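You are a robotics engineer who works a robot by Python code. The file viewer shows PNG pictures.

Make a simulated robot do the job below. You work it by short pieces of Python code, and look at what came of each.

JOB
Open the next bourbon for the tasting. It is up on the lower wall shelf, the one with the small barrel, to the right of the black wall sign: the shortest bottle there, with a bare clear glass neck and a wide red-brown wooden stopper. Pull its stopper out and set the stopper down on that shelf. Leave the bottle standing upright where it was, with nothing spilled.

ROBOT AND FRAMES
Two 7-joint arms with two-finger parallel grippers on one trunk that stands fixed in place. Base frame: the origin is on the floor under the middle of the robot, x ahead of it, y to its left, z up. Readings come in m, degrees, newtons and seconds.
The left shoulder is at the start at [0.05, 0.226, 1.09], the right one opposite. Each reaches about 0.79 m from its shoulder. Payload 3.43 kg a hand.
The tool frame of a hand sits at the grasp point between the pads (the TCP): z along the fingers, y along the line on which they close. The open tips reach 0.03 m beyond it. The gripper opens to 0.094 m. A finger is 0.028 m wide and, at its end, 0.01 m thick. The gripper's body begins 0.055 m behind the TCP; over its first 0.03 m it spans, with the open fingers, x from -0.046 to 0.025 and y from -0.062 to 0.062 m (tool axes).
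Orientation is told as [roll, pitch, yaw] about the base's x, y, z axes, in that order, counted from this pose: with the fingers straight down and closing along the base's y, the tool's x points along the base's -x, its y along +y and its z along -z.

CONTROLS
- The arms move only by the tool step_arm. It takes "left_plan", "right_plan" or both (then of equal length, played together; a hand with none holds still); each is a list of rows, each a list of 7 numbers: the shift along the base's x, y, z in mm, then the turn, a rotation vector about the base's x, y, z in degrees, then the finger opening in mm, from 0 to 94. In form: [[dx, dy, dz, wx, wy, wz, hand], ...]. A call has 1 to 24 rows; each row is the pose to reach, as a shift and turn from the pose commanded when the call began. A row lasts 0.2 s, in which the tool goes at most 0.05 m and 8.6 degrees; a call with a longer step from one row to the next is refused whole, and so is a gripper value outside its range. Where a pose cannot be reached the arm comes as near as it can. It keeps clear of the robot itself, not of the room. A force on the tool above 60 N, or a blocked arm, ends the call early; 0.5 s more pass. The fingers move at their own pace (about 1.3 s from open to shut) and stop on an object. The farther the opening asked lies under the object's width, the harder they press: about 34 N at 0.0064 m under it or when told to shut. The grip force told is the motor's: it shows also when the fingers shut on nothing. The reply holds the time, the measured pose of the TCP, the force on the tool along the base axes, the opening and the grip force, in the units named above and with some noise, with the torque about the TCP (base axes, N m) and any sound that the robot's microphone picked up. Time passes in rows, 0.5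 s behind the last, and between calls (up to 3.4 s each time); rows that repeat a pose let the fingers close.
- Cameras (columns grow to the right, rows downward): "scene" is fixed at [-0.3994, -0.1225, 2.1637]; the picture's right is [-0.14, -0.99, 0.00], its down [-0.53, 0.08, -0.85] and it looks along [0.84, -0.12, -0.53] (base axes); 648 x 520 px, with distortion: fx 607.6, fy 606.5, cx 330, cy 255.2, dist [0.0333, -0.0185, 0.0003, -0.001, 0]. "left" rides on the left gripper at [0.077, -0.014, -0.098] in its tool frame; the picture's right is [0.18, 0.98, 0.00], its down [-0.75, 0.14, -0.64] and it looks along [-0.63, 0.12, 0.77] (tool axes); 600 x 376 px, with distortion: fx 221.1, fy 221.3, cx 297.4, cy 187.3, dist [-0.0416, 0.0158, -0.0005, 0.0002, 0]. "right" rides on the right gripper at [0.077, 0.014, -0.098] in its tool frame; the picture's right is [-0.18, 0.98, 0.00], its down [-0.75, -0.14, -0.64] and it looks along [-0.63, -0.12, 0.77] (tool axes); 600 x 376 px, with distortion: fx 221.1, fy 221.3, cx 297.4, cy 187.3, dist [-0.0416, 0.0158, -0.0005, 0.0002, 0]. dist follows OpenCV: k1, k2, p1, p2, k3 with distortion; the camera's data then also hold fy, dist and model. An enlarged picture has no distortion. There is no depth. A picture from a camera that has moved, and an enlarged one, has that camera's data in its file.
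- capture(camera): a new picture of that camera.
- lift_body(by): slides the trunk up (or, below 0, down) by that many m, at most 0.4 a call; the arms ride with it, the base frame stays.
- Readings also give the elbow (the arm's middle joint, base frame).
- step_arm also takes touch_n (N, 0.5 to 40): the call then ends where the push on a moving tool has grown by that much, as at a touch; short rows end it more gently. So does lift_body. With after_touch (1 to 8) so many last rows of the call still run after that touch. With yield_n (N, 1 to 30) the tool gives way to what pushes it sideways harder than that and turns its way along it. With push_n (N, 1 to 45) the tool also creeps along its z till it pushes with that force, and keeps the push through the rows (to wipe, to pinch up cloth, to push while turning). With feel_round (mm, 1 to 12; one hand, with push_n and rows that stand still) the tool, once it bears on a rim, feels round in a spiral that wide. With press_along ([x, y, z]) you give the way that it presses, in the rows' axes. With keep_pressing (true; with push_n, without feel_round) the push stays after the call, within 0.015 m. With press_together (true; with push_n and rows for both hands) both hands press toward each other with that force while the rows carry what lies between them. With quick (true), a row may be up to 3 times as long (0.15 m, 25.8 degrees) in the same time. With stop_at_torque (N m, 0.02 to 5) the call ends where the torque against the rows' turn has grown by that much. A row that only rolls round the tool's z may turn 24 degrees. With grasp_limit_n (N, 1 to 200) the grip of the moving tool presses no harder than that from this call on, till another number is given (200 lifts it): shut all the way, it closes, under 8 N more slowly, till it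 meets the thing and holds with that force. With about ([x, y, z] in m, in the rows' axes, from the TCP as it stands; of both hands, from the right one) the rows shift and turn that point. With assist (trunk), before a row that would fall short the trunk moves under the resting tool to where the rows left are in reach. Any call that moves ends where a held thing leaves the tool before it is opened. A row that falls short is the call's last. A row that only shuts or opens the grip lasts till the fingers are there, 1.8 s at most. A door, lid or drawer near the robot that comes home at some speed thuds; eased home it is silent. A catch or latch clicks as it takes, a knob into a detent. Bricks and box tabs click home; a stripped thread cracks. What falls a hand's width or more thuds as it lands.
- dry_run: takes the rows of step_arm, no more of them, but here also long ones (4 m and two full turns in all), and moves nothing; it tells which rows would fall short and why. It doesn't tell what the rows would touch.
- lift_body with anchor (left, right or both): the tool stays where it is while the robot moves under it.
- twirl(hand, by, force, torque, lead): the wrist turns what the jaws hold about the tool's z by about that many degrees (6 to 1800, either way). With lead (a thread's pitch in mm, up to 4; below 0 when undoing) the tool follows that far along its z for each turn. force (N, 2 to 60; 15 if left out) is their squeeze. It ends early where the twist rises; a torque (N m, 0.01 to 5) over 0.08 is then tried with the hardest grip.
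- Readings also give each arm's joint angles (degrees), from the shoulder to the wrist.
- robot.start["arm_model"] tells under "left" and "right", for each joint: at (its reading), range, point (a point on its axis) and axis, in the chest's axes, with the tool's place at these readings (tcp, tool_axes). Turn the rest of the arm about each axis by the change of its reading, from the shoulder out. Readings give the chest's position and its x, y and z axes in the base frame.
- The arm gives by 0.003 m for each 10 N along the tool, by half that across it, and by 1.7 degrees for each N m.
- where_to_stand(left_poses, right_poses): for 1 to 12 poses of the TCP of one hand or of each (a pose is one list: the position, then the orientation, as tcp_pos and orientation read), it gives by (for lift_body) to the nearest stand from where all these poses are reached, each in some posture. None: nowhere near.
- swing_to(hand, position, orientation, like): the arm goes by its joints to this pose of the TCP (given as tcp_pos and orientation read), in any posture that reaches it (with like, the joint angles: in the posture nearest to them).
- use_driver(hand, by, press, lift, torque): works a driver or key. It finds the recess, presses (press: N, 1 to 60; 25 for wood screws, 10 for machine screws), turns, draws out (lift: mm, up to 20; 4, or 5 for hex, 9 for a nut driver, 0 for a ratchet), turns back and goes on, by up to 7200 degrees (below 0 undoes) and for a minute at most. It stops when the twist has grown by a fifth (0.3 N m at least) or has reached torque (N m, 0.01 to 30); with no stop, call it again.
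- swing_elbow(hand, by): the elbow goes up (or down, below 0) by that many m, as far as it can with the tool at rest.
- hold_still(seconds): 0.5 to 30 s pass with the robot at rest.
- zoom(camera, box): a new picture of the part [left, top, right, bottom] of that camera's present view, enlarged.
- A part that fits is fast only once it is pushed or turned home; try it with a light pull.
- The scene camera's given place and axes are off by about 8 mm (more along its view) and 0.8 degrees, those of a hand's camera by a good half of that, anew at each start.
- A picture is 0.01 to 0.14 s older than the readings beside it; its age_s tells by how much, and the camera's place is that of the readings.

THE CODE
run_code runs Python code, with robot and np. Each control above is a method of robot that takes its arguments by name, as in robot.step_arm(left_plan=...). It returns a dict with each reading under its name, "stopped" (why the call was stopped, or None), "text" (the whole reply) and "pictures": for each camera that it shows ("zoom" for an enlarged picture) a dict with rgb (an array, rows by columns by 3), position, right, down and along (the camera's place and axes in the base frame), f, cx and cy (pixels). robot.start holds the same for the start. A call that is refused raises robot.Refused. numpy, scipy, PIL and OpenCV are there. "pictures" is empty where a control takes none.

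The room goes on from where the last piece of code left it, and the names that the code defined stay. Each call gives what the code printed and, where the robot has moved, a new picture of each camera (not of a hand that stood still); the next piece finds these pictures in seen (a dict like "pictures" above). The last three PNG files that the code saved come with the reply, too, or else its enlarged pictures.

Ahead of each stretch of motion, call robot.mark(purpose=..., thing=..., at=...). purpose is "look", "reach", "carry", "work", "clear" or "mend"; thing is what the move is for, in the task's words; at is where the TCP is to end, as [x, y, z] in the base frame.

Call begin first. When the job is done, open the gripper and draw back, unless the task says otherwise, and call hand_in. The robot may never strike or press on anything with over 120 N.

Request:
begin()

```text
The code runs in /workdir/runs/start0.
t: 0.0
left_tcp_pos: [0.3807, 0.2259, 1.2882]
left_orientation: [-0.1, 0.0, 0.0]
left_contact_force: [0.0, -0.3, -0.5]
left_moment: [0.0, 0.0, 0.0]
left_grip_width: 0.094
left_grasp_force: 0.0
left_joint angles: [158.3, 30.1, -124.3, 71.2, 141.3, -115.2, 34.8]
left_elbow: [0.16, 0.3661, 1.3398]
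right_tcp_pos: [0.4824, -0.2258, 1.1341]
right_orientation: [0.0, 0.1, 0.0]
right_contact_force: [0.5, 0.4, 0.1]
right_moment: [0.0, -0.01, 0.0]
right_grip_width: 0.094
right_grasp_force: 0.0
right_joint angles: [113.8, 37.7, -82.5, 77.2, -75.2, 115.2, -135.9]
right_elbow: [0.2823, -0.3964, 1.1941]
trunk travel left (down, up): [-0.118, 0.149]
chest position: [-0.0002, 0.0011, 1.0912]
chest axes: [[1.0, 0.0, 0.0], [0.0, 1.0, 0.0], [0.0, 0.0, 1.0]]
at 0 s; pictures: scene, right, left
```

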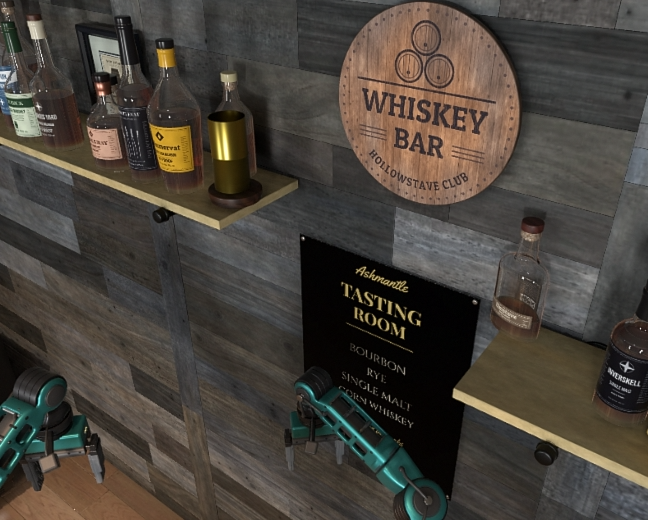

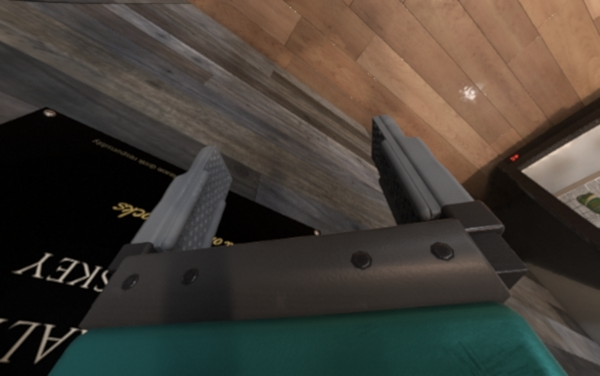

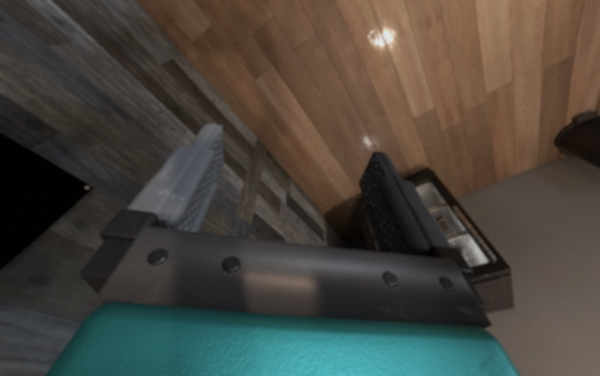

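```python
import json
from PIL import Image
s=robot.start
for k,v in s.items():
    if k not in('pictures',): print(k, v)
for c,p in s['pictures'].items():
    print(c,{k:v for k,v in p.items() if k!='rgb'})
z=robot.zoom(camera='scene',box=[450,200,600,350])
z2=robot.zoom(camera='scene',box=[430,270,648,500])
print(z['text'])
for zz in (z,z2):
  print({k:v for k,v in zz['pictures']['zoom'].items() if k!='rgb'})
```

```text
stopped None
text t: 0.0
left_tcp_pos: [0.3807, 0.2259, 1.2882]
left_orientation: [-0.1, 0.0, 0.0]
left_contact_force: [0.0, -0.3, -0.5]
left_moment: [0.0, 0.0, 0.0]
left_grip_width: 0.094
left_grasp_force: 0.0
left_joint angles: [158.3, 30.1, -124.3, 71.2, 141.3, -115.2, 34.8]
left_elbow: [0.16, 0.3661, 1.3398]
right_tcp_pos: [0.4824, -0.2258, 1.1341]
right_orientation: [0.0, 0.1, 0.0]
right_contact_force: [0.5, 0.4, 0.1]
right_moment: [0.0, -0.01, 0.0]
right_grip_width: 0.094
right_grasp_force: 0.0
right_joint angles: [113.8, 37.7, -82.5, 77.2, -75.2, 115.2, -135.9]
right_elbow: [0.2823, -0.3964, 1.1941]
trunk travel left (down, up): [-0.118, 0.149]
chest position: [-0.0002, 0.0011, 1.0912]
chest axes: [[1.0, 0.0, 0.0], [0.0, 1.0, 0.0], [0.0, 0.0, 1.0]]
t 0.0
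left_tcp_pos [0.3807, 0.2259, 1.2882]
left_orientation [-0.1, 0.0, 0.0]
left_contact_force [0.0, -0.3, -0.5]
left_moment [0.0, 0.0, 0.0]
left_grip_width 0.094
left_grasp_force 0.0
left_joint angles [158.3, 30.1, -124.3, 71.2, 141.3, -115.2, 34.8]
left_elbow [0.16, 0.3661, 1.3398]
right_tcp_pos [0.4824, -0.2258, 1.1341]
right_orientation [0.0, 0.1, 0.0]
right_contact_force [0.5, 0.4, 0.1]
right_moment [0.0, -0.01, 0.0]
right_grip_width 0.094
right_grasp_force 0.0
right_joint angles [113.8, 37.7, -82.5, 77.2, -75.2, 115.2, -135.9]
right_elbow [0.2823, -0.3964, 1.1941]
trunk travel left (down, up) [-0.118, 0.149]
chest position [-0.0002, 0.0011, 1.0912]
chest axes [[1.0, 0.0, 0.0], [0.0, 1.0, 0.0], [0.0, 0.0, 1.0]]
arm_model {'left': {'at': [158.32, 30.07, -124.34, 71.18, 141.28, -115.17, 34.78], 'range': [[-66.0, 170.0], [-23.0, 147.0], [-147.0, 147.0], [2.0, 144.0], [-164.0, 164.0], [-115.0, 115.0], [-172.0, 172.0]], 'point': [[0.05, 0.1612, 0.0], [0.05, 0.2256, 0.0], [0.0791, 0.2713, 0.0733], [0.1607, 0.3636, 0.2478], [0.2324, 0.3292, 0.302], [0.3811, 0.2263, 0.3872], [0.3811, 0.2262, 0.3322]], 'axis': [[0.0, -1.0, 0.0], [-0.9292, 0.0, 0.3695], [-0.3197, -0.5011, -0.8041], [0.6628, 0.4881, -0.5678], [-0.744, 0.5147, -0.4261], [-0.5698, -0.8217, 0.0024], [0.0006, 0.0024, 1.0]], 'slides': [False, False, False, False, False, False, False], 'tcp': [0.381, 0.2259, 0.1972], 'tool_axes': [[-1.0, -0.0007, 0.0006], [-0.0007, 1.0, -0.0024], [-0.0006, -0.0024, -1.0]]}, 'right': {'at': [113.79, 37.66, -82.51, 77.18, -75.2, 115.16, -135.86], 'range': [[-66.0, 170.0], [-23.0, 147.0], [-147.0, 147.0], [2.0, 144.0], [-164.0, 164.0], [-115.0, 115.0], [-172.0, 172.0]], 'point': [[0.05, -0.1612, 0.0], [0.05, -0.2256, 0.0], [0.116, -0.2813, 0.0291], [0.2801, -0.3955, 0.1043], [0.3531, -0.3517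, 0.1489], [0.4831, -0.2258, 0.234], [0.4831, -0.2257, 0.179]], 'axis': [[0.0, -1.0, 0.0], [0.4034, 0.0, -0.915], [0.7244, -0.6109, 0.3194], [-0.4728, -0.1031, 0.8751], [0.6499, 0.6298, 0.4254], [-0.696, 0.718, 0.0004], [-0.0001, 0.0005, -1.0]], 'slides': [False, False, False, False, False, False, False], 'tcp': [0.4831, -0.2257, 0.044], 'tool_axes': [[-1.0, 0.0006, 0.0001], [0.0006, 1.0, 0.0005], [-0.0001, 0.0005, -1.0]]}}
scene {'position': array([-0.3994, -0.1225,  2.1637]), 'right': array([-0.1426, -0.9898,  0.    ]), 'down': array([-0.5255,  0.0757, -0.8474]), 'along': array([ 0.8388, -0.1208, -0.5309]), 'f': 607.6, 'cx': 330.0, 'cy': 255.2, 'fy': 606.5, 'dist': array([ 0.0333, -0.0185,  0.0003, -0.001 ,  0.    ]), 'model': 'radial', 'age_s': 0.076}
right {'position': array([ 0.4077, -0.2105,  1.2328]), 'right': array([1.857e-01, 9.826e-01, 2.000e-04]), 'down': array([ 0.7528, -0.1425,  0.6427]), 'along': array([ 0.6316, -0.1192, -0.7661]), 'f': 221.1, 'cx': 297.4, 'cy': 187.3, 'fy': 221.3, 'dist': array([-0.0416,  0.0158, -0.0005,  0.0002,  0.    ]), 'model': 'radial', 'age_s': 0.043}
left {'position': array([0.3044, 0.2116, 1.3845]), 'right': array([-0.1849,  0.9828, -0.0015]), 'down': array([0.7542, 0.1428, 0.6409]), 'along': array([ 0.6301,  0.1174, -0.7676]), 'f': 221.1, 'cx': 297.4, 'cy': 187.3, 'fy': 221.3, 'dist': array([-0.0416,  0.0158, -0.0005,  0.0002,  0.    ]), 'model': 'radial', 'age_s': 0.053}
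3.46 times; it has an f, cx and cy of its own
{'position': array([-0.3994, -0.1225,  2.1637]), 'right': array([-0.1426, -0.9898,  0.    ]), 'down': array([-0.5255,  0.0757, -0.8474]), 'along': array([ 0.8388, -0.1208, -0.5309]), 'f': 2104.5, 'cx': -349.0, 'cy': 191.2, 'age_s': 0.076}
{'position': array([-0.3994, -0.1225,  2.1637]), 'right': array([-0.1426, -0.9898,  0.    ]), 'down': array([-0.5255,  0.0757, -0.8474]), 'along': array([ 0.8388, -0.1208, -0.5309]), 'f': 1377.6, 'cx': -102.8, 'cy': -33.4, 'age_s': 0.076}
at 0 s; pictures: 002_zoom.png, 003_zoom.png
```

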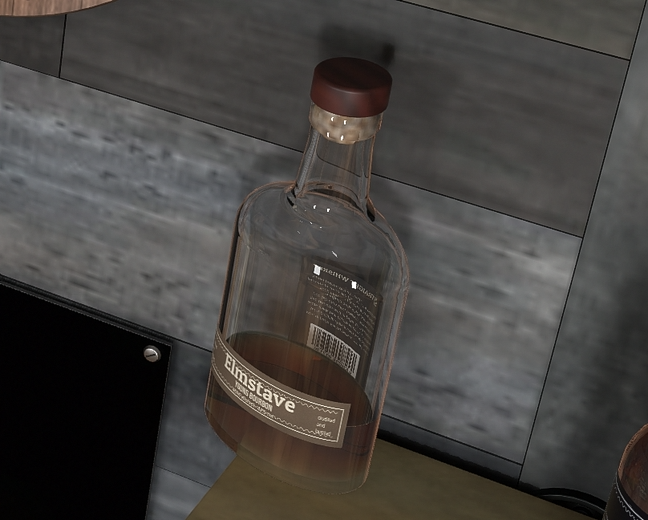

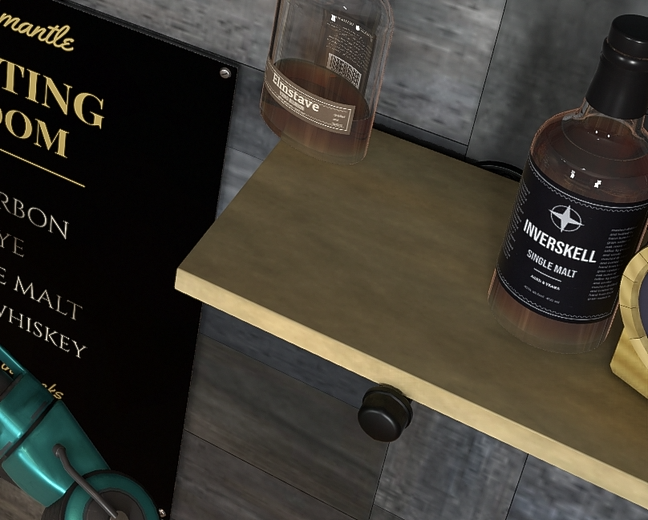

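```python
import cv2
def ray(p,u,v):
    if 'dist' in p and p.get('dist') is not None:
        K=np.array([[p['f'],0,p['cx']],[0,p.get('fy',p['f']),p['cy']],[0,0,1.]])
        x,y=cv2.undistortPointsIter(np.array([[[u,v]]],float),K,np.array(p['dist'],float),None,None,(3,100,1e-9))[0,0]
    else:
        x=(u-p['cx'])/p['f']; y=(v-p['cy'])/p.get('fy',p['f'])
    d=np.array(p['along'])+x*np.array(p['right'])+y*np.array(p['down'])
    return np.array(p['position'],float), d/np.linalg.norm(d)
def proj(p,X):
    X=np.atleast_2d(X)-np.array(p['position'])
    c=np.stack([X@p['right'],X@p['down'],X@p['along']],1)
    K=np.array([[p['f'],0,p['cx']],[0,p.get('fy',p['f']),p['cy']],[0,0,1.]])
    d=np.array(p['dist'],float) if p.get('dist') is not None else np.zeros(5)
    return cv2.projectPoints(c,np.zeros(3),np.zeros(3),K,d)[0][:,0]
def tri(rays):
    A=np.zeros((3,3));b=np.zeros(3)
    for o,d in rays:
        M=np.eye(3)-np.outer(d,d);A+=M;b+=M@o
    X=np.linalg.solve(A,b)
    return X,[np.linalg.norm(np.cross(X-o,d)) for o,d in rays]
def onz(r,z):
    o,d=r;return o+d*(z-o[2])/d[2]
Z={}
def zm(name,cam,box):
    r=robot.zoom(camera=cam,box=box);p=r['pictures']['zoom'];Z[name]=p
    Image.fromarray(p['rgb']).save(name+'.png');return p
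Z['b']=z['pictures']['zoom'];Z['sh']=z2['pictures']['zoom']
zm('s1','scene',[400,440,500,520])
zm('r1','right',[0,80,160,180])
zm('r2','right',[260,190,360,253])
```

```text
at 0 s; pictures: s1.png, r1.png, r2.png
```

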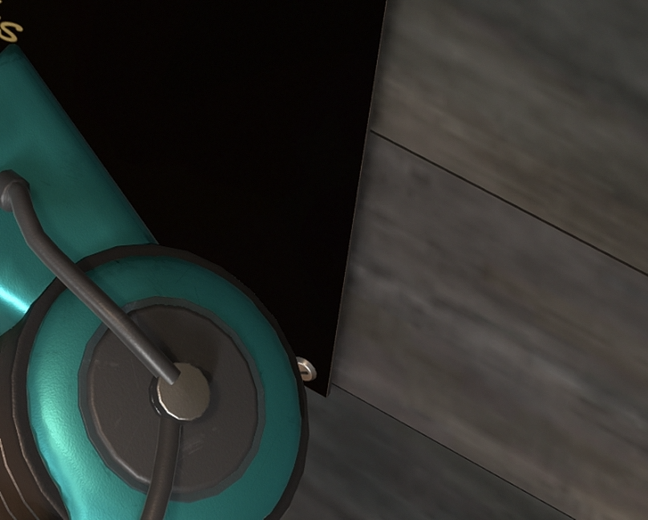

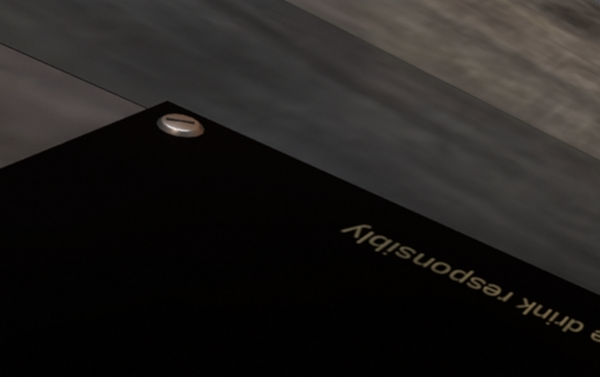

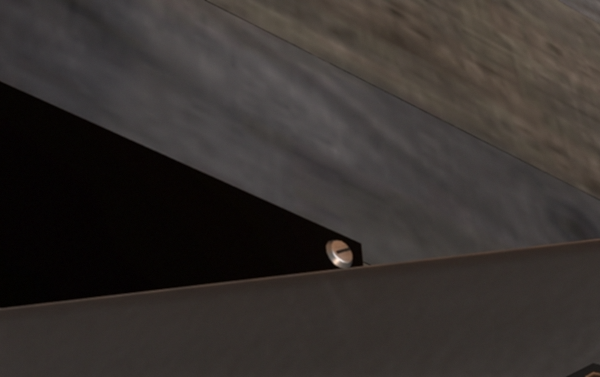

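```python
zm('l1','left',[40,155,140,218])
zm('s2','scene',[280,215,350,271])
BR,e=tri([ray(Z['s1'],305,370),ray(Z['r1'],181,124)]);print(BR,e)
BL,e=tri([ray(s['pictures']['left'],87,188),ray(Z['r2'],340,253)]);print(BL,e)
```

```text
[ 0.44100737 -0.51468416  0.97259616] [np.float64(0.010649005913179197), np.float64(0.010649005913179086)]
[ 0.73557181 -0.23595065  0.97651591] [np.float64(0.0023677592137283797), np.float64(0.0023677592137282643)]
at 0 s; pictures: l1.png, s2.png
```

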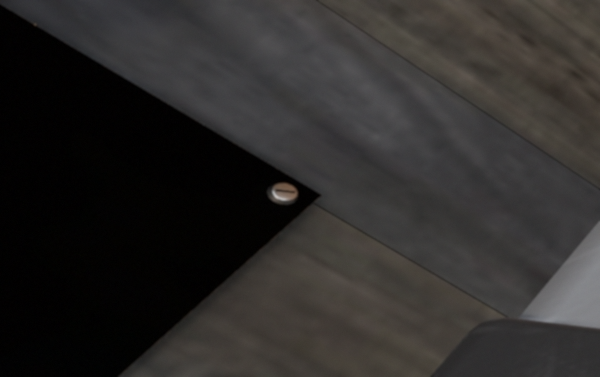

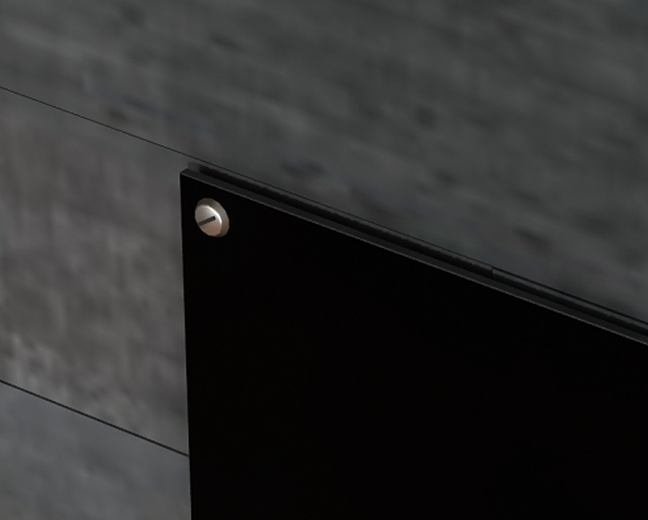

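```python
BL,e=tri([ray(Z['l1'],283,192),ray(Z['r2'],340,253)]);print(BL,e)
def onplane(r,p0,n):
    o,d=r;return o+d*((p0-o)@n)/(d@n)
# direction from the horizontal lines
a=onz(ray(Z['s2'],209,217),1.4);b=onz(ray(Z['b'],152,354),1.4);print(a,b,np.degrees(np.arctan2(*(a-b)[[1,0]])))
a=onz(ray(Z['sh'],177,268),1.35);b=onz(ray(Z['sh'],648,483),1.35);print(a,b,np.degrees(np.arctan2(*(a-b)[[1,0]])))
c=onz(ray(Z['sh'],280,141),1.35);print(c,np.degrees(np.arctan2(*(c-a)[[1,0]])))
zm('g1','scene',[270,400,370,480])
zm('g2','scene',[10,420,125,512])
from PIL import ImageDraw
def overlay(p,pts,name,r=3):
    im=Image.fromarray(p['rgb']).copy();d=ImageDraw.Draw(im)
    for u,v in proj(p,np.array(pts,float)):
        d.ellipse([u-r,v-r,u+r,v+r],outline=(255,0,0))
    im.save(name+'.png')
for nm,h in (('g1','right'),('g2','left')):
    t=np.array(s[h+'_tcp_pos'])
    overlay(Z[nm],[t+[dx,dy,-0.03] for dx in(-.007,.007) for dy in(-.047,.047,-.057,.057)],nm)
```

```text
[ 0.73513689 -0.23584416  0.97549515] [np.float64(0.0012902124556429795), np.float64(0.0012902124556431155)]
[ 0.89459261 -0.24028859  1.4       ] [ 0.5790844  -0.57137965  1.4       ] 46.38054418518095
[ 0.38995062 -0.46928325  1.35      ] [ 0.14152725 -0.72841788  1.35      ] 46.20896278698747
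[ 0.53475273 -0.61499122  1.35      ] -45.17865750936028
at 0 s; pictures: g1.png, g2.png
```

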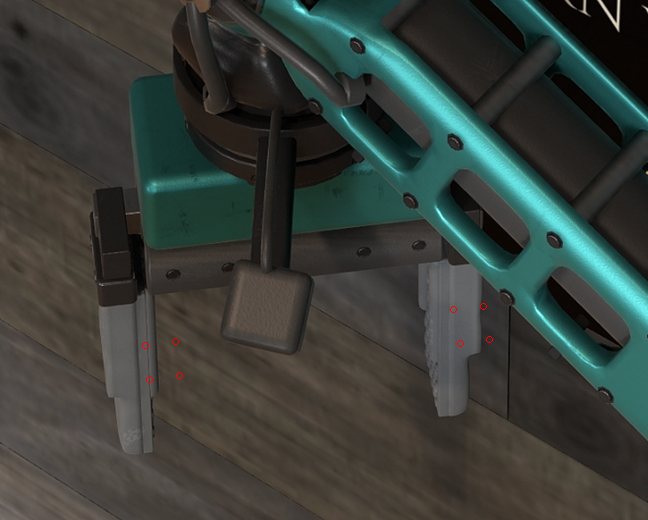

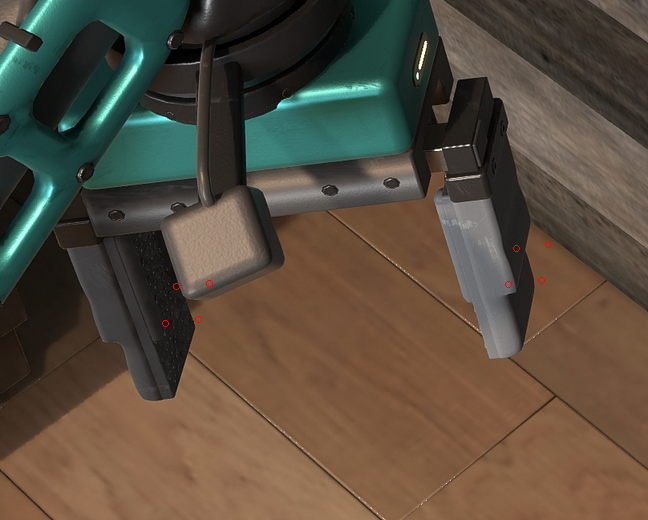

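```python
from scipy.spatial.transform import Rotation as Rot
R0=np.diag([-1.,1,-1])
def Rof(o): return Rot.from_euler('xyz',o,degrees=True).as_matrix()@R0
def oof(R): return Rot.from_matrix(R@R0.T).as_euler('xyz',degrees=True)
zm('f1','right',[120,100,480,326]);zm('f2','left',[120,100,480,326])
for nm,h in (('f1','right'),('f2','left')):
    t=np.array(s[h+'_tcp_pos'])
    overlay(Z[nm],[t+[dx,dy,dz] for dx in(-.014,-.007,0,.007,.014) for dy in(-.047,.047) for dz in (-.03,0)],nm,2)
zm('full','scene',[324,130,648,390]);
```

```text
at 0 s; pictures: f1.png, f2.png, full.png
```

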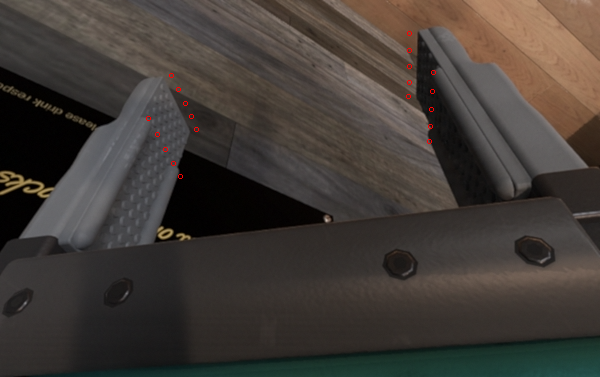

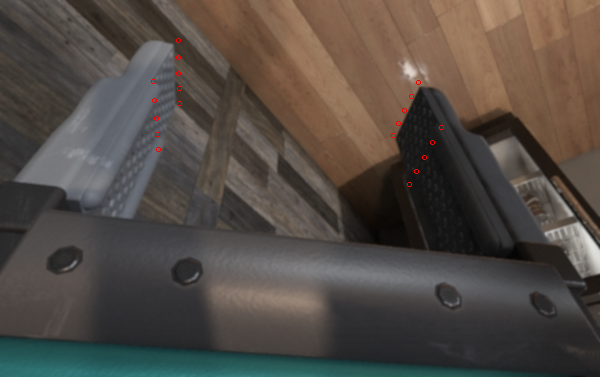

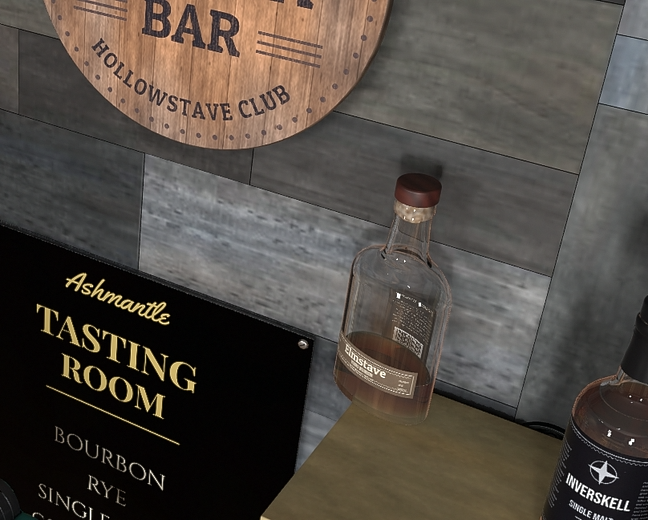

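```python
from scipy.optimize import least_squares
def corr(p,d):
    A=np.stack([p['right'],p['down'],p['along']],1)
    U,_,Vt=np.linalg.svd(A);A=U@Vt
    A2=A@Rot.from_rotvec(d[3:]).as_matrix()
    q=dict(p);q['position']=np.array(p['position'])+A@d[:3]
    q['right'],q['down'],q['along']=A2.T
    return q
def toolpt(h,v,st=s): return np.array(st[h+'_tcp_pos'])+Rof(st[h+'_orientation'])@np.array(v)
def wallpt(th,D,u,w,z):
    t=np.array([np.cos(th),np.sin(th),0]);n=np.array([np.sin(th),-np.cos(th),0])
    return t*u+n*(D-w)+[0,0,z]
def res0(x):
    ds,dr,dl=x[0:6],x[6:12],x[12:18]
    th,D,uL,uR,zB,zT=x[18:24]
    w,g,zt,a,b,xb,zb=x[24:31]
    r=[]
    def ob(nm,d,X,uv,sg): r.extend((proj(corr(Z[nm],d),X)[0]-uv)/sg)
    for nm,d,h,L in (('f1',dr,'right',[(163,76),(189,131),(419,29),(416,97)]),('f2',dl,'left',[(172,42),(174,99),(424,87),(397,137)])):
        for v,uv in zip([(w,-g,zt),(-w,-g,zt),(w,g,zt),(-w,g,zt)],L): ob(nm,d,toolpt(h,v),uv,3)
    for nm,d,h,L in (('f1',dr,'right',[(17,302),(118,293),(400,264),(534,251)]),('f2',dl,'left',[(65,260),(187,271),(448,296),(543,305)]),('g1',ds,'right',[(419,245),(363,251),(227,268),(172,274)]),('g2',ds,'left',[(392,183),(330,190),(178,207),(116,215)])):
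        for y,uv in zip([-a,-b,b,a],L): ob(nm,d,toolpt(h,(xb,y,zb)),uv,2.5)
    ob('g1',ds,toolpt('right',(w,g,zt)),(153,452),3);ob('g1',ds,toolpt('right',(w,-g,zt)),(438,416),3)
    ob('g2',ds,toolpt('left',(w,g,zt)),(174,399),3);ob('g2',ds,toolpt('left',(w,-g,zt)),(489,358),3);ob('g2',ds,toolpt('left',(-w,g,zt)),(192,338),5)
    ob('s2',ds,wallpt(th,D,uL,0,zT),(209,217),2);ob('b',ds,wallpt(th,D,uR,0,zT),(152,354),1);ob('s1',ds,wallpt(th,D,uR,0,zB),(305,370),2)
    ob('r1',dr,wallpt(th,D,uR,0,zB),(181,124),2.5);ob('r2',dr,wallpt(th,D,uL,0,zB),(340,253),2.5);ob('l1',dl,wallpt(th,D,uL,0,zB),(283,192),2.5)
    t=np.array([np.cos(th),np.sin(th),0]);n=np.array([np.sin(th),-np.cos(th),0])
    def line(nm,d,p1,p2,dirv,sg):
        q=corr(Z[nm],d);N=np.cross(ray(q,*p1)[1],ray(q,*p2)[1]);N/=np.linalg.norm(N);r.append(N@dirv/sg)
    line('sh',ds,(177,268),(648,483),t,0.003)
    line('b',ds,(645,0),(520,480),np.array([0,0,1.]),0.004)
    r.extend(ds/np.r_[.006,.006,.01,[np.radians(.7)]*3])
    for d in(dr,dl): r.extend(d/np.r_[.004,.004,.006,[np.radians(.45)]*3])
    r.extend([(w-.014)/.001,(g-.047)/.001,(zt-.03)/.001,(xb-.02)/.01,(zb+.065)/.01])
    return np.array(r)
x0=np.r_[np.zeros(18),np.radians(45),.68,.35,-.05,.975,1.45,.014,.047,.03,.045,.025,.02,-.065]
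f=least_squares(res0,x0,x_scale=.01);X0=f.x
np.set_printoptions(precision=4,suppress=True,linewidth=150)
print(f.cost,np.round(f.fun,1));print(X0[:18].reshape(3,6));print(np.degrees(X0[18]),X0[19:])
sd=np.sqrt(np.diag(np.linalg.inv(f.jac.T@f.jac)));print(sd[18:24])
th,D=X0[18:20];T=np.array([np.cos(th),np.sin(th),0]);N=np.array([np.sin(th),-np.cos(th),0])
qb=corr(Z['b'],X0[:6]);qs=corr(Z['sh'],X0[:6])
for off in(0.0,0.012):
  P=onplane(ray(qb,378,437),N*(D+off),N);print('shelf back',P)
  zs=P[2]
  for nm,uv in (('FL',(177,268)),('left edge',(280,141)),('F',(648,483))):
    P=onz(ray(qs,*uv),zs);print(nm,P,P@T,P@N)
  for uv in((240,462),(290,486),(345,492),(367,480)):
    P=onz(ray(qb,*uv),zs);print('bottle base',P,P@T,P@N)
```

```text
11.623866968077103 [-0.5 -0.  -0.4 -0.5 -0.3  0.3  0.2 -1.3  0.3  0.5  0.3  1.4 -1.  -0.5 -0.  -0.1  0.4  0.2  0.1 -0.2  0.   0.2  0.   0.1 -0.2 -0.2 -0.1  0.   0.3
 -0.   0.2 -0.  -0.2 -0.2  0.2 -0.   0.3 -0.3 -0.  -0.1 -0.1 -0.   0.   0.1  0.2  0.4 -0.1  0.1  0.1  0.2  0.3  0.2 -0.4 -0.1 -0.1  0.5  0.3 -1.6
 -0.2  0.2  0.3 -0.2 -0.3  0.   0.1 -0.1 -0.3  0.4  0.  -0.3 -0.1 -1.   1.3  0.  -1.4  1.4  0.3  0.6  0.4 -0.3  1.4 -0.4 -0.9  0.2 -0.1 -0.2  0.4
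  0.1  0.3  0.3 -0.9  0.9 -0.2  0.3  0.1]
[[ 0.0077  0.0001 -0.0143  0.0169  0.0032  0.0069]
 [ 0.0016 -0.0012  0.0081 -0.0028 -0.0073  0.0016]
 [-0.0003 -0.0008  0.0025  0.001   0.0021  0.0025]]
45.045769821853995 [ 0.6912  0.3534 -0.0524  0.9689  1.5176  0.0131  0.0479  0.0298  0.0395  0.0217  0.0226 -0.0638]
[0.004  0.0013 0.0039 0.0027 0.0018 0.0019]
shelf back [ 0.3657 -0.6121  1.5178]
FL [ 0.2413 -0.4144  1.5178] -0.12279114161863415 0.46358987963134646
left edge [ 0.3609 -0.5353  1.5178] -0.12380381138843792 0.6335782540494573
F [ 0.0346 -0.6217  1.5178] -0.4155080946925357 0.4637281487744342
bottle base [ 0.3573 -0.536   1.5178] -0.12687423564474776 0.6315308560215213
bottle base [ 0.3358 -0.5528  1.5178] -0.1539653797718298 0.6282072037380121
bottle base [ 0.3273 -0.5773  1.5178] -0.17722499783246393 0.6395083047330614
bottle base [ 0.3344 -0.5918  1.5178] -0.18253578849083354 0.6547371365145432
shelf back [ 0.3762 -0.6186  1.509 ]
FL [ 0.2501 -0.4183  1.509 ] -0.11930156533851143 0.47252882946374875
left edge [ 0.3713 -0.5407  1.509 ] -0.12032785133559998 0.6448028456684299
F [ 0.0406 -0.6283  1.509 ] -0.41595435285917126 0.4726689577559242
bottle base [ 0.3676 -0.5415  1.509 ] -0.12343956012096499 0.6427279185903315
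bottle base [ 0.3458 -0.5585  1.509 ] -0.15089496828242488 0.639359576906331
bottle base [ 0.3373 -0.5833  1.509 ] -0.17446733217147833 0.6508126310496881
bottle base [ 0.3444 -0.598   1.509 ] -0.17984953103696846 0.6662462277417088
at 0 s; pictures: none, as the robot has not moved
```

```python
zm('top','scene',[490,205,577,275]);zm('base','scene',[472,280,559,350]);
```

```text
at 0 s; pictures: top.png, base.png
```

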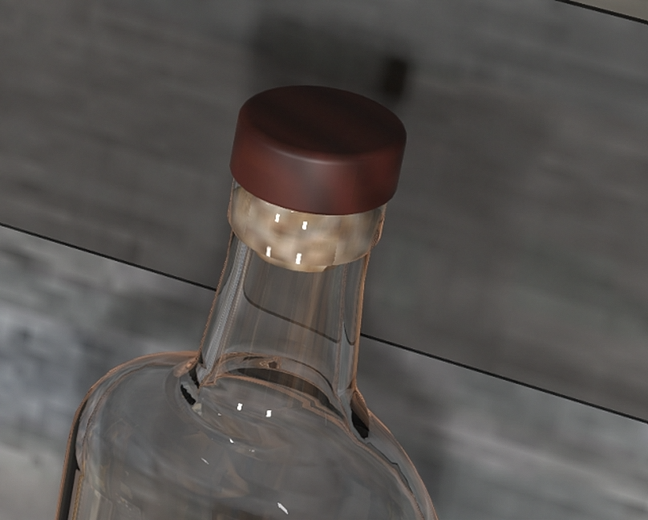

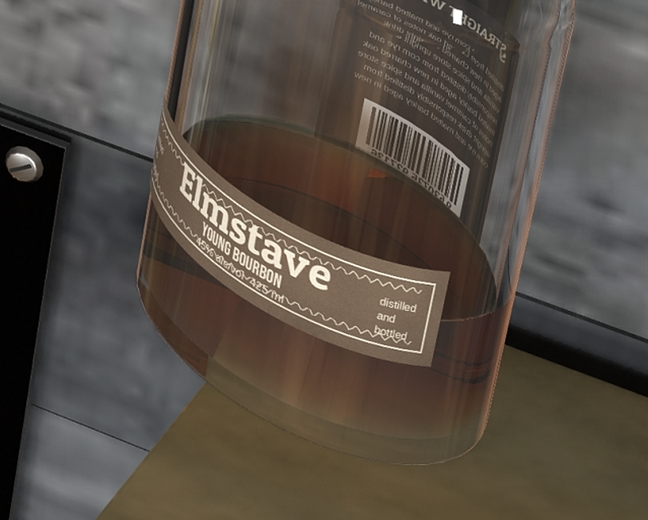

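```python
qt=corr(Z['top'],X0[:6])
for nn in(0.655,0.668):
  for nm,uv in(('cap top',(322,123)),('cap bot',(314,176)),('lip bot',(305,232)),('neck base',(278,385))):
    P=onplane(ray(qt,*uv),N*nn,N);print(nn,nm,P,P@T)
  print('cap dia',170/qt['f']*((P-qt['position'])@qt['along']))
AM=s['arm_model']
def fk(h,q,cz=1.0912):
    m=AM[h];R=np.eye(3);t=np.zeros(3);pts=[]
    for i in range(7):
        p=np.array(m['point'][i]);a=np.array(m['axis'][i]);a=a/np.linalg.norm(a)
        pts.append(R@p+t)
        Ri=Rot.from_rotvec(a*np.radians(q[i]-m['at'][i])).as_matrix()
        t=t+R@(p-Ri@p);R=R@Ri
    c=np.array([0,0,cz])
    return R@np.array(m['tcp'])+t+c,R@np.array(m['tool_axes']).T,np.array(pts)+c
for h in('left','right'):
    q=np.array(AM[h]['at'])
    for e in(2,10,20,30,60,144):
        q[3]=e;P,R,pts=fk(h,q);print(h,e,np.linalg.norm(pts[5]-pts[1]),end='; ')
    print()
def W(u,n,z): return T*u+N*n+np.array([0,0,z])
def unz(P): P=np.array(P);return np.stack([P@T,P@N,P[...,2]],-1)
def Rh(yaw,pitch=0,roll=0):
    # fingers along yaw (deg), pitched down by pitch, camera up
    y=np.radians(yaw);p=np.radians(pitch)
    zt=np.array([np.cos(y)*np.cos(p),np.sin(y)*np.cos(p),-np.sin(p)]);xt=np.array([np.cos(y)*np.sin(p),np.sin(y)*np.sin(p),np.cos(p)])
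    return np.stack([xt,np.cross(zt,xt),zt],1)@Rot.from_euler('z',roll,degrees=True).as_matrix()
print(oof(Rh(-45,5)))
print(robot.where_to_stand(right_poses=[list(W(-.138,.655,1.70))+list(oof(Rh(-45,5)))])['text'])
print(robot.where_to_stand(left_poses=[list(W(-.138,.655,1.56))+list(oof(Rh(-68,-10)))])['text'])
print(robot.where_to_stand(left_poses=[list(W(-.15,.50,1.54))+list(oof(Rh(-73,-10)))])['text'])
d=robot.dry_run(right_plan=[[-150,-50,300,0,-60,0,94]]);print(d)
```

```text
0.655 cap top [ 0.3652 -0.5613  1.728 ] -0.1391906425213827
0.655 cap bot [ 0.3649 -0.5616  1.7156] -0.1396130836008809
0.655 lip bot [ 0.3646 -0.5618  1.7022] -0.13995289355662902
0.655 neck base [ 0.3643 -0.5621  1.6645] -0.14040041466064876
cap dia 0.03670045188067418
0.668 cap top [ 0.377  -0.5679  1.7213] -0.13549922403748044
0.668 cap bot [ 0.3767 -0.5682  1.7086] -0.13592807904466483
0.668 lip bot [ 0.3764 -0.5684  1.6951] -0.13627304833881326
0.668 neck base [ 0.3761 -0.5687  1.6568] -0.13672736416081496
cap dia 0.03725767525652588
left 2 0.5984646257063391; left 10 0.5990659080739175; left 20 0.5957153464527686; left 30 0.5878322631282139; left 60 0.537757992904015; left 144 0.22293739188053013; 
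right 2 0.5983855143347054; right 10 0.5989954712597205; right 20 0.5956562372943934; right 30 0.5877849393327341; right 60 0.537747864753231; right 144 0.22302770466246039; 
[  0.  85. 135.]
by: None
by: None
by: None
{'stopped': None, 'text': 'every row is in reach', 'every row is in reach': '', 'pictures': {}}
at 0 s; pictures: scene
```

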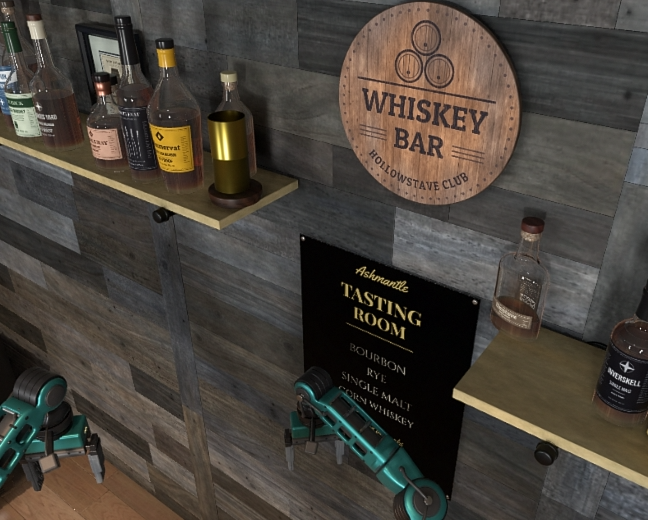

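```python
def ik(h,P,R,q0,cz=1.24,wq=1e-5,extra=None,mg=1):
    rg=np.array(AM[h]['range'],float)
    def r(q):
        p,Rr,pts=fk(h,q,cz)
        e=np.r_[(p-P),0.2*Rot.from_matrix(Rr@R.T).as_rotvec(),wq*(q-q0)]
        if extra is not None: e=np.r_[e,extra(q,pts)]
        return e
    f=least_squares(r,np.clip(q0,rg[:,0]+mg+.1,rg[:,1]-mg-.1),bounds=(rg[:,0]+mg,rg[:,1]-mg),max_nfev=60)
    return f.x,np.linalg.norm(f.fun[:6])
rng=np.random.default_rng(0)
def sols(h,P,R,cz=1.24,n=8):
    rg=np.array(AM[h]['range'],float)
    for i in range(n):
        q,e=ik(h,P,R,rng.uniform(rg[:,0],rg[:,1]),cz)
        if e<0.01: print('  ',np.round(q),round(e,4),'elbow unz',unz(fk(h,q,cz)[2][3]))
P=W(-.138,.655,1.72)
for roll in(0,180):
    print(roll);sols('right',P,Rh(-45,0,roll))
    for yaw in(-45,-60):
      for pit in(5,0.5,-10):
        for zz in(1.72,1.68):
          print(yaw,pit,zz,robot.where_to_stand(right_poses=[[float(v) for v in list(W(-.138,.655,zz))+list(oof(Rh(yaw,pit,roll)))]])['text'],end=' | ')
    print()
```

```text
0
   [131.  28.  -9.  54. 163.  87. -10.] 0.0 elbow unz [-0.0904  0.4291  1.4314]
   [ 142.   43.  -50.   54. -163.   87.    7.] 0.0 elbow unz [-0.1692  0.4291  1.4292]
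   [   3.  142.   33.   54. -101.   62.   30.] 0.0 elbow unz [-0.2486  0.3246  1.4858]
   [ 142.   43.  -51.   54. -163.   87.    7.] 0.0 elbow unz [-0.1694  0.429   1.4292]
   [ -11.  133.   69.   54. -125.   75.   24.] 0.0 elbow unz [-0.2372  0.3757  1.4573]
   [ 143.   44.  -55.   54.   20.  -86. -171.] 0.0 elbow unz [-0.1767  0.4264  1.4305]
   [ 143.   44.  -55.   54.   20.  -86. -171.] 0.0 elbow unz [-0.1767  0.4264  1.4305]
-45 5 1.72 by: None | -45 5 1.68 by: None | -45 0.5 1.72 by: None | -45 0.5 1.68 by: 0.1 | -45 -10 1.72 by: 0.1 | -45 -10 1.68 by: 0.1 | -60 5 1.72 by: None | -60 5 1.68 by: None | -60 0.5 1.72 by: None | -60 0.5 1.68 by: 0.1 | -60 -10 1.72 by: None | -60 -10 1.68 by: 0.1 | 
180
   [  5. 145.  25.  54.  86. -59.  30.] 0.0 elbow unz [-0.2465  0.3114  1.4933]
   [158.  -5.  86.  54.  71.  47. 148.] 0.0 elbow unz [-0.0379  0.2711  1.5218]
   [135.   8.  33.  54. 123.  74. 152.] 0.0 elbow unz [-0.0222  0.3725  1.4651]
-45 5 1.72 by: None | -45 5 1.68 by: None | -45 0.5 1.72 by: None | -45 0.5 1.68 by: 0.1 | -45 -10 1.72 by: 0.1 | -45 -10 1.68 by: 0.1 | -60 5 1.72 by: None | -60 5 1.68 by: None | -60 0.5 1.72 by: None | -60 0.5 1.68 by: 0.1 | -60 -10 1.72 by: None | -60 -10 1.68 by: 0.1 |
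at 0 s; pictures: scene
```

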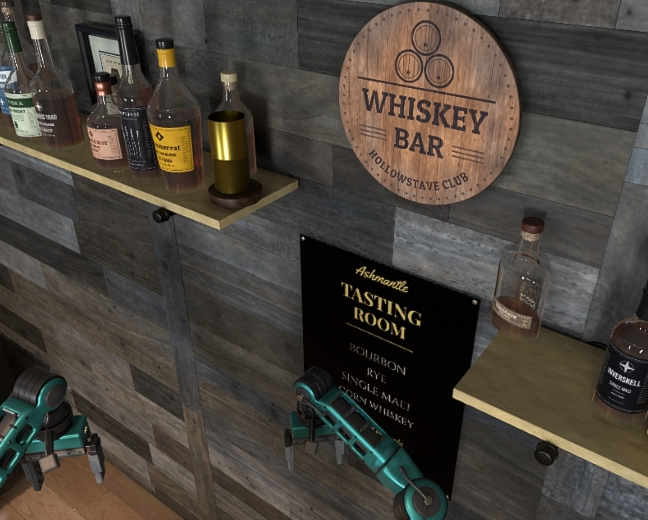

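```python
qS=corr(s['pictures']['scene'],X0[:6])
P=onplane(ray(qS,298,180),N*.70,N);print('upper shelf back',unz(P),unz(onz(ray(qS,219,221),P[2])))
print('inverskell',unz(onz(ray(qs,550,310),1.512)),'barrel',unz(onz(ray(qs,611,367),1.512)))
print('pipe cap',unz(onplane(ray(qs,381,416),N*.47,N)))
BOX={'shelf':([-1.2,.463,1.485],[-.118,.72,1.52]),'wall':([-2,.68,0],[2,.8,3]),'up':([.35,.46,1.6],[1.5,.72,2.0]),'inv':([-.8,.52,1.5],[-.28,.72,1.8]),'pipe':([-.29,.455,1.45],[-.245,.72,1.5]),'bottle':([-.185,.63,1.5],[-.09,.7,1.73])}
def dbox(p,b): return np.linalg.norm(np.maximum(np.maximum(np.array(b[0])-p,p-np.array(b[1])),0),axis=-1)
def spheres(h,q,cz):
    P,R,pts=fk(h,q,cz);S=[]
    for a in np.linspace(0,1,8): S.append((pts[1]*(1-a)+pts[3]*a,.045,'upper'));S.append((pts[3]*(1-a)+pts[5]*a,.04,'fore'))
    S+= [(pts[3],.055,'elbow'),(pts[5],.045,'wrist'),(pts[6],.04,'w2')]
    for y in(-.04,0,.04): S.append((P+R@[-.01,y,-.085],.038,'body'))
    for y in(-.04,.04):
        for zz in(-.03,0,.018): S.append((P+R@[0,y,zz],.014,'finger'))
    S.append((P+R@[.077,0,-.1],.025,'cam'))
    return S
def clear(h,q,cz=1.24,skip=()):
    S=spheres(h,q,cz);C=unz(np.array([x[0] for x in S]));r=np.array([x[1] for x in S]);best=(9,)
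    for k,b in BOX.items():
        d=dbox(C,b)-r
        for i in range(len(S)):
            if S[i][2] not in skip and d[i]<best[0]: best=(round(float(d[i]),3),k,S[i][2])
    return best
qcur=np.array(s['right_joint angles'])
for name,q0,j,tg in(('out',np.array([160,55,-85,60,-145,85,15.]),0,163),('in',np.array([140,5,40,54,120,74,-28.]),1,5)):
  print(name);q=q0
  for tag,P,R in(('pre',W(-.138,.55,1.71),Rh(-45)),('grasp',W(-.138,.655,1.725),Rh(-45)),('lift',W(-.138,.655,1.755),Rh(-45)),('neck',W(-.138,.655,1.678),Rh(-45)),('place',W(-.19,.51,1.545),Rh(-45)),('meet',np.array([.36,-.15,1.55]),Rh(20))):
    q,e=ik('right',P,R,q,extra=lambda q,p:[(q[j]-tg)*1e-4])
    print(' ',tag,np.round(q),round(e,4),unz(fk('right',q,1.24)[2][3]),clear('right',q,skip=('finger','body')))
    if tag=='pre': qp=q
  for a in np.linspace(0,1,11):
    q=qcur*(1-a)+qp*a;P,R,pts=fk('right',q,1.24);print('    ',round(a,1),unz(P),clear('right',q))
```

```text
upper shelf back [0.3678 0.7    1.6495] [0.3695 0.472  1.6495]
inverskell [-0.3348  0.5777  1.512 ] barrel [-0.3784  0.5493  1.512 ]
pipe cap [-0.2692  0.47    1.467 ]
out
  pre [ 163.   51.  -83.   75. -140.  100.   24.] 0.0 [-0.2427  0.3947  1.4368] (0.007, 'pipe', 'elbow')
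  grasp [ 163.   46.  -97.   52. -134.   78.   20.] 0.0 [-0.2215  0.3898  1.4526] (0.013, 'shelf', 'fore')
  lift [ 163.   37.  -97.   35. -131.   73.   14.] 0.0 [-0.1895  0.3685  1.4814] (0.038, 'shelf', 'fore')
  neck [ 163.   57.  -99.   69. -135.   81.   27.] 0.0 [-0.2562  0.4066  1.4145] (-0.008, 'shelf', 'fore')
  place [ 163.   82.  -80.  119. -133.  112.   32.] 0.0 [-0.3246  0.4158  1.301 ] (0.051, 'shelf', 'w2')
  meet [ 162.   56.  -96.  119. -100.   59.   62.] 0.0 [-0.2541  0.4066  1.416 ] (0.004, 'pipe', 'elbow')
     0.0 [0.1813 0.5015 1.2841] (0.09, 'shelf', 'elbow')
     0.1 [0.174  0.525  1.3232] (0.07, 'shelf', 'elbow')
     0.2 [0.1618 0.546  1.3661] (0.053, 'shelf', 'elbow')
     0.3 [0.144  0.5636 1.4119] (0.031, 'shelf', 'fore')
     0.4 [0.1205 0.5771 1.4595] (0.005, 'shelf', 'fore')
     0.5 [0.091  0.5858 1.5077] (-0.014, 'shelf', 'fore')
     0.6 [0.0555 0.5894 1.5552] (-0.011, 'shelf', 'fore')
     0.7 [0.0143 0.5875 1.6004] (0.001, 'shelf', 'fore')
     0.8 [-0.0321  0.5802  1.6422] (0.002, 'pipe', 'elbow')
     0.9 [-0.0831  0.5676  1.6791] (0.001, 'pipe', 'elbow')
     1.0 [-0.138  0.55   1.71 ] (0.007, 'pipe', 'elbow')
in
  pre [131.   4.  19.  75. 129.  94. -32.] 0.0 [0.0066 0.3681 1.4533] (0.084, 'shelf', 'fore')
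  grasp [138.   6.  38.  52. 117.  71. -28.] 0.0 [-0.0228  0.3595  1.475 ] (0.057, 'shelf', 'fore')
  lift [149.   7.  52.  35.  99.  64. -22.] 0.0 [-0.0596  0.3323  1.5038] (0.073, 'bottle', 'w2')
  neck [128.   4.  36.  69. 125.  75. -36.] 0.0 [0.0125 0.3798 1.4393] (0.039, 'shelf', 'fore')
  place [115.   5.  25. 119. 130. 110. -58.] 0.0 [0.0405 0.407  1.3832] (0.051, 'shelf', 'w2')
  meet [ 92. -22.   0. 122. 163. 114.  -8.] 0.0601 [0.1547 0.3132 1.268 ] (0.206, 'shelf', 'wrist')
     0.0 [0.1813 0.5015 1.2841] (0.09, 'shelf', 'elbow')
     0.1 [0.1963 0.4042 1.3527] (0.081, 'shelf', 'elbow')
     0.2 [0.169  0.313  1.4309] (0.073, 'shelf', 'elbow')
     0.3 [0.1014 0.2449 1.5067] (0.068, 'shelf', 'elbow')
     0.4 [0.0067 0.2139 1.5699] (0.066, 'shelf', 'elbow')
     0.5 [-0.0941  0.2264  1.6151] (0.066, 'shelf', 'elbow')
     0.6 [-0.1779  0.2788  1.6426] (0.07, 'shelf', 'elbow')
     0.7 [-0.2266  0.3574  1.6583] (0.076, 'shelf', 'elbow')
     0.8 [-0.2317  0.4421  1.6703] (0.059, 'inv', 'finger')
     0.9 [-0.1972  0.5117  1.6861] (0.026, 'inv', 'finger')
     1.0 [-0.138  0.55   1.71 ] (0.048, 'bottle', 'finger')
at 0 s; pictures: none, as the robot has not moved
```

```python
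for yaw in(-45,-55):
 for cz in(1.24,1.20):
  for tag,zz in(('grasp',1.725),('neck',1.678)):
    print(yaw,cz,tag);q=np.array([135,25,0,54,160,80,-10.])
    for tg in(25,15,8,0,-8):
        q,e=ik('right',W(-.138,.655,zz),Rh(yaw),q,cz,extra=lambda q,p:[(q[1]-tg)*3e-4])
        el=fk('right',q,cz)[2][3]
        print('  ',np.round(q),round(e,4),unz(el),el[:2],clear('right',q,cz,skip=('finger','body','w2','cam')))
```

```text
-45 1.24 grasp
   [132.  25.  -3.  52. 157.  85. -13.] 0.0 [-0.0794  0.4202  1.4397] [ 0.2413 -0.353 ] (-0.003, 'shelf', 'fore')
   [133.  15.  18.  52. 137.  79. -22.] 0.0 [-0.0441  0.3955  1.4544] [ 0.2487 -0.3107] (0.028, 'shelf', 'fore')
   [137.   8.  33.  52. 122.  73. -27.] 0.0 [-0.0264  0.3689  1.4697] [ 0.2425 -0.2793] (0.051, 'shelf', 'fore')
   [145.   0.  56.  52. 100.  62. -32.] 0.0 [-0.0193  0.3253  1.4942] [ 0.2166 -0.2435] (0.077, 'shelf', 'fore')
   [158.  -4.  87.  52.  69.  48. -30.] 0.0001 [-0.0429  0.2725  1.5229] [ 0.1625 -0.2229] (0.104, 'shelf', 'fore')
-45 1.24 neck
   [120.  25.   4.  69. 156.  90. -18.] 0.0 [-0.0557  0.4473  1.3956] [ 0.2772 -0.3555] (-0.012, 'shelf', 'fore')
   [122.  15.  19.  69. 141.  85. -27.] 0.0 [-0.0178  0.4221  1.4123] [ 0.2861 -0.3108] (0.014, 'shelf', 'fore')
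   [126.   8.  30.  69. 131.  79. -33.] 0.0 [0.0034 0.3968 1.4285] [ 0.2832 -0.278 ] (0.031, 'shelf', 'fore')
   [132.   0.  44.  69. 118.  71. -39.] 0.0 [0.0193 0.359  1.4524] [ 0.2677 -0.24  ] (0.049, 'shelf', 'fore')
   [143.  -8.  65.  69. 100.  57. -44.] 0.0 [0.0176 0.3042 1.4861] [ 0.2277 -0.2025] (0.071, 'shelf', 'fore')
-45 1.2 grasp
   [147.  24. -18.  27. 163.  76.  -6.] 0.0 [-0.1146  0.3747  1.4454] [ 0.1842 -0.3459] (0.023, 'shelf', 'fore')
   [148.  15.  22.  27. 126.  70. -14.] 0.0 [-0.0879  0.3554  1.456 ] [ 0.1895 -0.3133] (0.039, 'shelf', 'fore')
   [153.   9.  58.  27.  90.  62. -17.] 0.0 [-0.0812  0.3265  1.4711] [ 0.1737 -0.2881] (0.058, 'shelf', 'fore')
   [160.   6.  87.  28.  59.  55. -15.] 0.0004 [-0.0909  0.3035  1.4824] [ 0.1506 -0.2787] (0.072, 'shelf', 'fore')
   [161.   6.  90.  28.  56.  54. -15.] 0.0009 [-0.0912  0.3007  1.4835] [ 0.1483 -0.277 ] (0.074, 'shelf', 'fore')
-45 1.2 neck
   [130.  25.  -2.  55. 156.  86. -14.] 0.0 [-0.075   0.4252  1.3929] [ 0.2478 -0.3535] (-0.014, 'shelf', 'fore')
   [132.  15.  18.  55. 138.  80. -23.] 0.0 [-0.0393  0.4003  1.4079] [ 0.2555 -0.3106] (0.011, 'shelf', 'fore')
   [135.   8.  32.  55. 124.  74. -28.] 0.0 [-0.0208  0.374   1.4233] [ 0.2499 -0.279 ] (0.028, 'shelf', 'fore')
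   [142.   0.  53.  55. 104.  64. -33.] 0.0 [-0.0116  0.3317  1.4475] [ 0.2265 -0.2426] (0.048, 'shelf', 'fore')
   [157.  -5.  86.  55.  72.  48. -32.] 0.0001 [-0.0354  0.2712  1.481 ] [ 0.1669 -0.2166] (0.072, 'shelf', 'fore')
-55 1.24 grasp
   [131.  25.  -9.  51. 150.  84.  -6.] 0.0 [-0.074   0.4228  1.4354] [ 0.2469 -0.3511] (0.005, 'shelf', 'fore')
   [131.  15.  12.  51. 130.  77. -14.] 0.0 [-0.0365  0.4007  1.4464] [ 0.2578 -0.3089] (0.036, 'shelf', 'fore')
   [134.   8.  28.  51. 116.  71. -19.] 0.0 [-0.0164  0.3764  1.4592] [ 0.2548 -0.2776] (0.055, 'shelf', 'fore')
   [140.   0.  49.  51.  95.  61. -22.] 0.0 [-0.0043  0.3378  1.4805] [ 0.236  -0.2417] (0.079, 'shelf', 'fore')
   [154.  -6.  83.  51.  60.  45. -18.] 0.0001 [-0.0222  0.2794  1.5141] [ 0.182  -0.2131] (0.106, 'shelf', 'fore')
-55 1.24 neck
   [118.  25.  -1.  69. 148.  88. -12.] 0.0 [-0.0508  0.45    1.3889] [ 0.2825 -0.3539] (0.004, 'shelf', 'fore')
   [120.  15.  14.  69. 134.  82. -20.] 0.0 [-0.0112  0.4266  1.4017] [ 0.294  -0.3093] (0.028, 'shelf', 'fore')
   [122.   8.  25.  69. 124.  76. -25.] 0.0 [0.0118 0.4032 1.4153] [ 0.2937 -0.2765] (0.041, 'shelf', 'fore')
   [127.   0.  39.  69. 112.  67. -30.] 0.0 [0.0308 0.3685 1.4361] [ 0.2826 -0.2385] (0.057, 'shelf', 'fore')
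   [136.  -8.  57.  69.  96.  55. -33.] 0.0 [0.0368 0.321  1.4654] [ 0.2531 -0.2008] (0.075, 'shelf', 'fore')
-55 1.2 grasp
   [147.  24. -31.  25. 163.  76.   3.] 0.0 [-0.1095  0.374   1.4456] [ 0.1873 -0.3417] (0.023, 'shelf', 'fore')
   [146.  15.  12.  25. 123.  70.  -5.] 0.0 [-0.0797  0.3595  1.4521] [ 0.1981 -0.3104] (0.04, 'shelf', 'fore')
   [150.   9.  48.  25.  88.  62.  -7.] 0.0 [-0.0686  0.3352  1.4643] [ 0.1887 -0.2854] (0.056, 'shelf', 'fore')
   [157.   5.  85.  26.  47.  54.  -4.] 0.0003 [-0.0763  0.3083  1.4784] [ 0.1643 -0.2718] (0.071, 'shelf', 'fore')
   [158.   5.  90.  27.  42.  53.  -3.] 0.0008 [-0.0773  0.3043  1.4801] [ 0.1608 -0.2697] (0.073, 'shelf', 'fore')
-55 1.2 neck
   [129.  25.  -7.  54. 150.  84.  -7.] 0.0 [-0.0697  0.4278  1.3882] [ 0.2535 -0.3516] (-0.002, 'shelf', 'fore')
   [129.  15.  12.  54. 131.  78. -15.] 0.0 [-0.0318  0.4054  1.3994] [ 0.2644 -0.3089] (0.023, 'shelf', 'fore')
   [132.   8.  27.  54. 117.  72. -20.] 0.0 [-0.0112  0.3813  1.4124] [ 0.2619 -0.2773] (0.036, 'shelf', 'fore')
   [138.   0.  46.  54.  99.  62. -23.] 0.0 [0.0025 0.3435 1.4334] [ 0.2449 -0.2409] (0.053, 'shelf', 'fore')
   [151.  -7.  79.  54.  66.  46. -21.] 0.0 [-0.0108  0.2836  1.4682] [ 0.193 -0.208] (0.074, 'shelf', 'fore')
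at 0 s; pictures: none, as the robot has not moved
```

```python
BOX['up']=([.36,.46,1.62],[1.5,.72,2.0])
for nn,zz in((.50,1.71),(.53,1.72)):
  q,e=ik('right',W(-.125,nn,zz),Rh(-50,0,180),np.array([135,0,25,80,-55,-95,-35.]),extra=lambda q,p:[(q[1]+4)*3e-4]);qp=q
  print(np.round(q),e,unz(fk('right',q,1.24)[2][3]))
  P0=fk('right',qcur,1.24)[0];P1=fk('right',qp,1.24)[0];dd=(P1-P0)/np.linalg.norm(P1-P0)
  for a in np.linspace(0,1,11):
    q=qcur*(1-a)+qp*a;P,R,pts=fk('right',q,1.24);print('    ',round(a,1),unz(P),clear('right',q),round(np.linalg.norm(np.cross(P-P0,dd)),3))
```

```text
[132.  -4.  18.  80. -63. -94. -34.] 3.2396910662584993e-07 [0.0378 0.3362 1.4554]
     0.0 [0.1813 0.5015 1.2841] (0.09, 'shelf', 'elbow') 0.0
     0.1 [0.2691 0.4468 1.3665] (0.081, 'shelf', 'elbow') 0.131
     0.2 [0.3149 0.3728 1.4847] (0.075, 'shelf', 'elbow') 0.26
     0.3 [0.3014 0.2956 1.6174] (0.073, 'shelf', 'elbow') 0.357
     0.4 [0.2291 0.2365 1.7397] (0.075, 'shelf', 'elbow') 0.403
     0.5 [0.1161 0.214  1.8303] (0.081, 'shelf', 'elbow') 0.391
     0.6 [-0.0074  0.2363  1.877 ] (0.091, 'shelf', 'elbow') 0.327
     0.7 [-0.1093  0.2976  1.8781] (0.102, 'shelf', 'elbow') 0.23
     0.8 [-0.1656  0.379   1.8413] (0.116, 'shelf', 'elbow') 0.128
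     0.9 [-0.1678  0.4545  1.7802] (0.086, 'inv', 'finger') 0.046
     1.0 [-0.125  0.5    1.71 ] (0.095, 'bottle', 'finger') 0.0
[133.  -4.  24.  74. -65. -88. -32.] 6.591333330893559e-07 [0.0324 0.3334 1.4612]
     0.0 [0.1813 0.5015 1.2841] (0.09, 'shelf', 'elbow') 0.0
     0.1 [0.267  0.449  1.3707] (0.08, 'shelf', 'elbow') 0.131
     0.2 [0.3101 0.378  1.4926] (0.073, 'shelf', 'elbow') 0.259
     0.3 [0.294  0.3044 1.6281] (0.071, 'shelf', 'elbow') 0.357
     0.4 [0.2193 0.2491 1.752 ] (0.072, 'shelf', 'elbow') 0.405
     0.5 [0.1048 0.2302 1.8431] (0.078, 'shelf', 'elbow') 0.394
     0.6 [-0.0191  0.256   1.8894] (0.087, 'shelf', 'elbow') 0.333
     0.7 [-0.1201  0.3205  1.8897] (0.099, 'shelf', 'elbow') 0.239
     0.8 [-0.1741  0.4047  1.8522] (0.113, 'shelf', 'elbow') 0.137
     0.9 [-0.1727  0.4826  1.7905] (0.065, 'inv', 'finger') 0.052
     1.0 [-0.125  0.53   1.72 ] (0.065, 'bottle', 'finger') 0.0
at 0 s; pictures: none, as the robot has not moved
```

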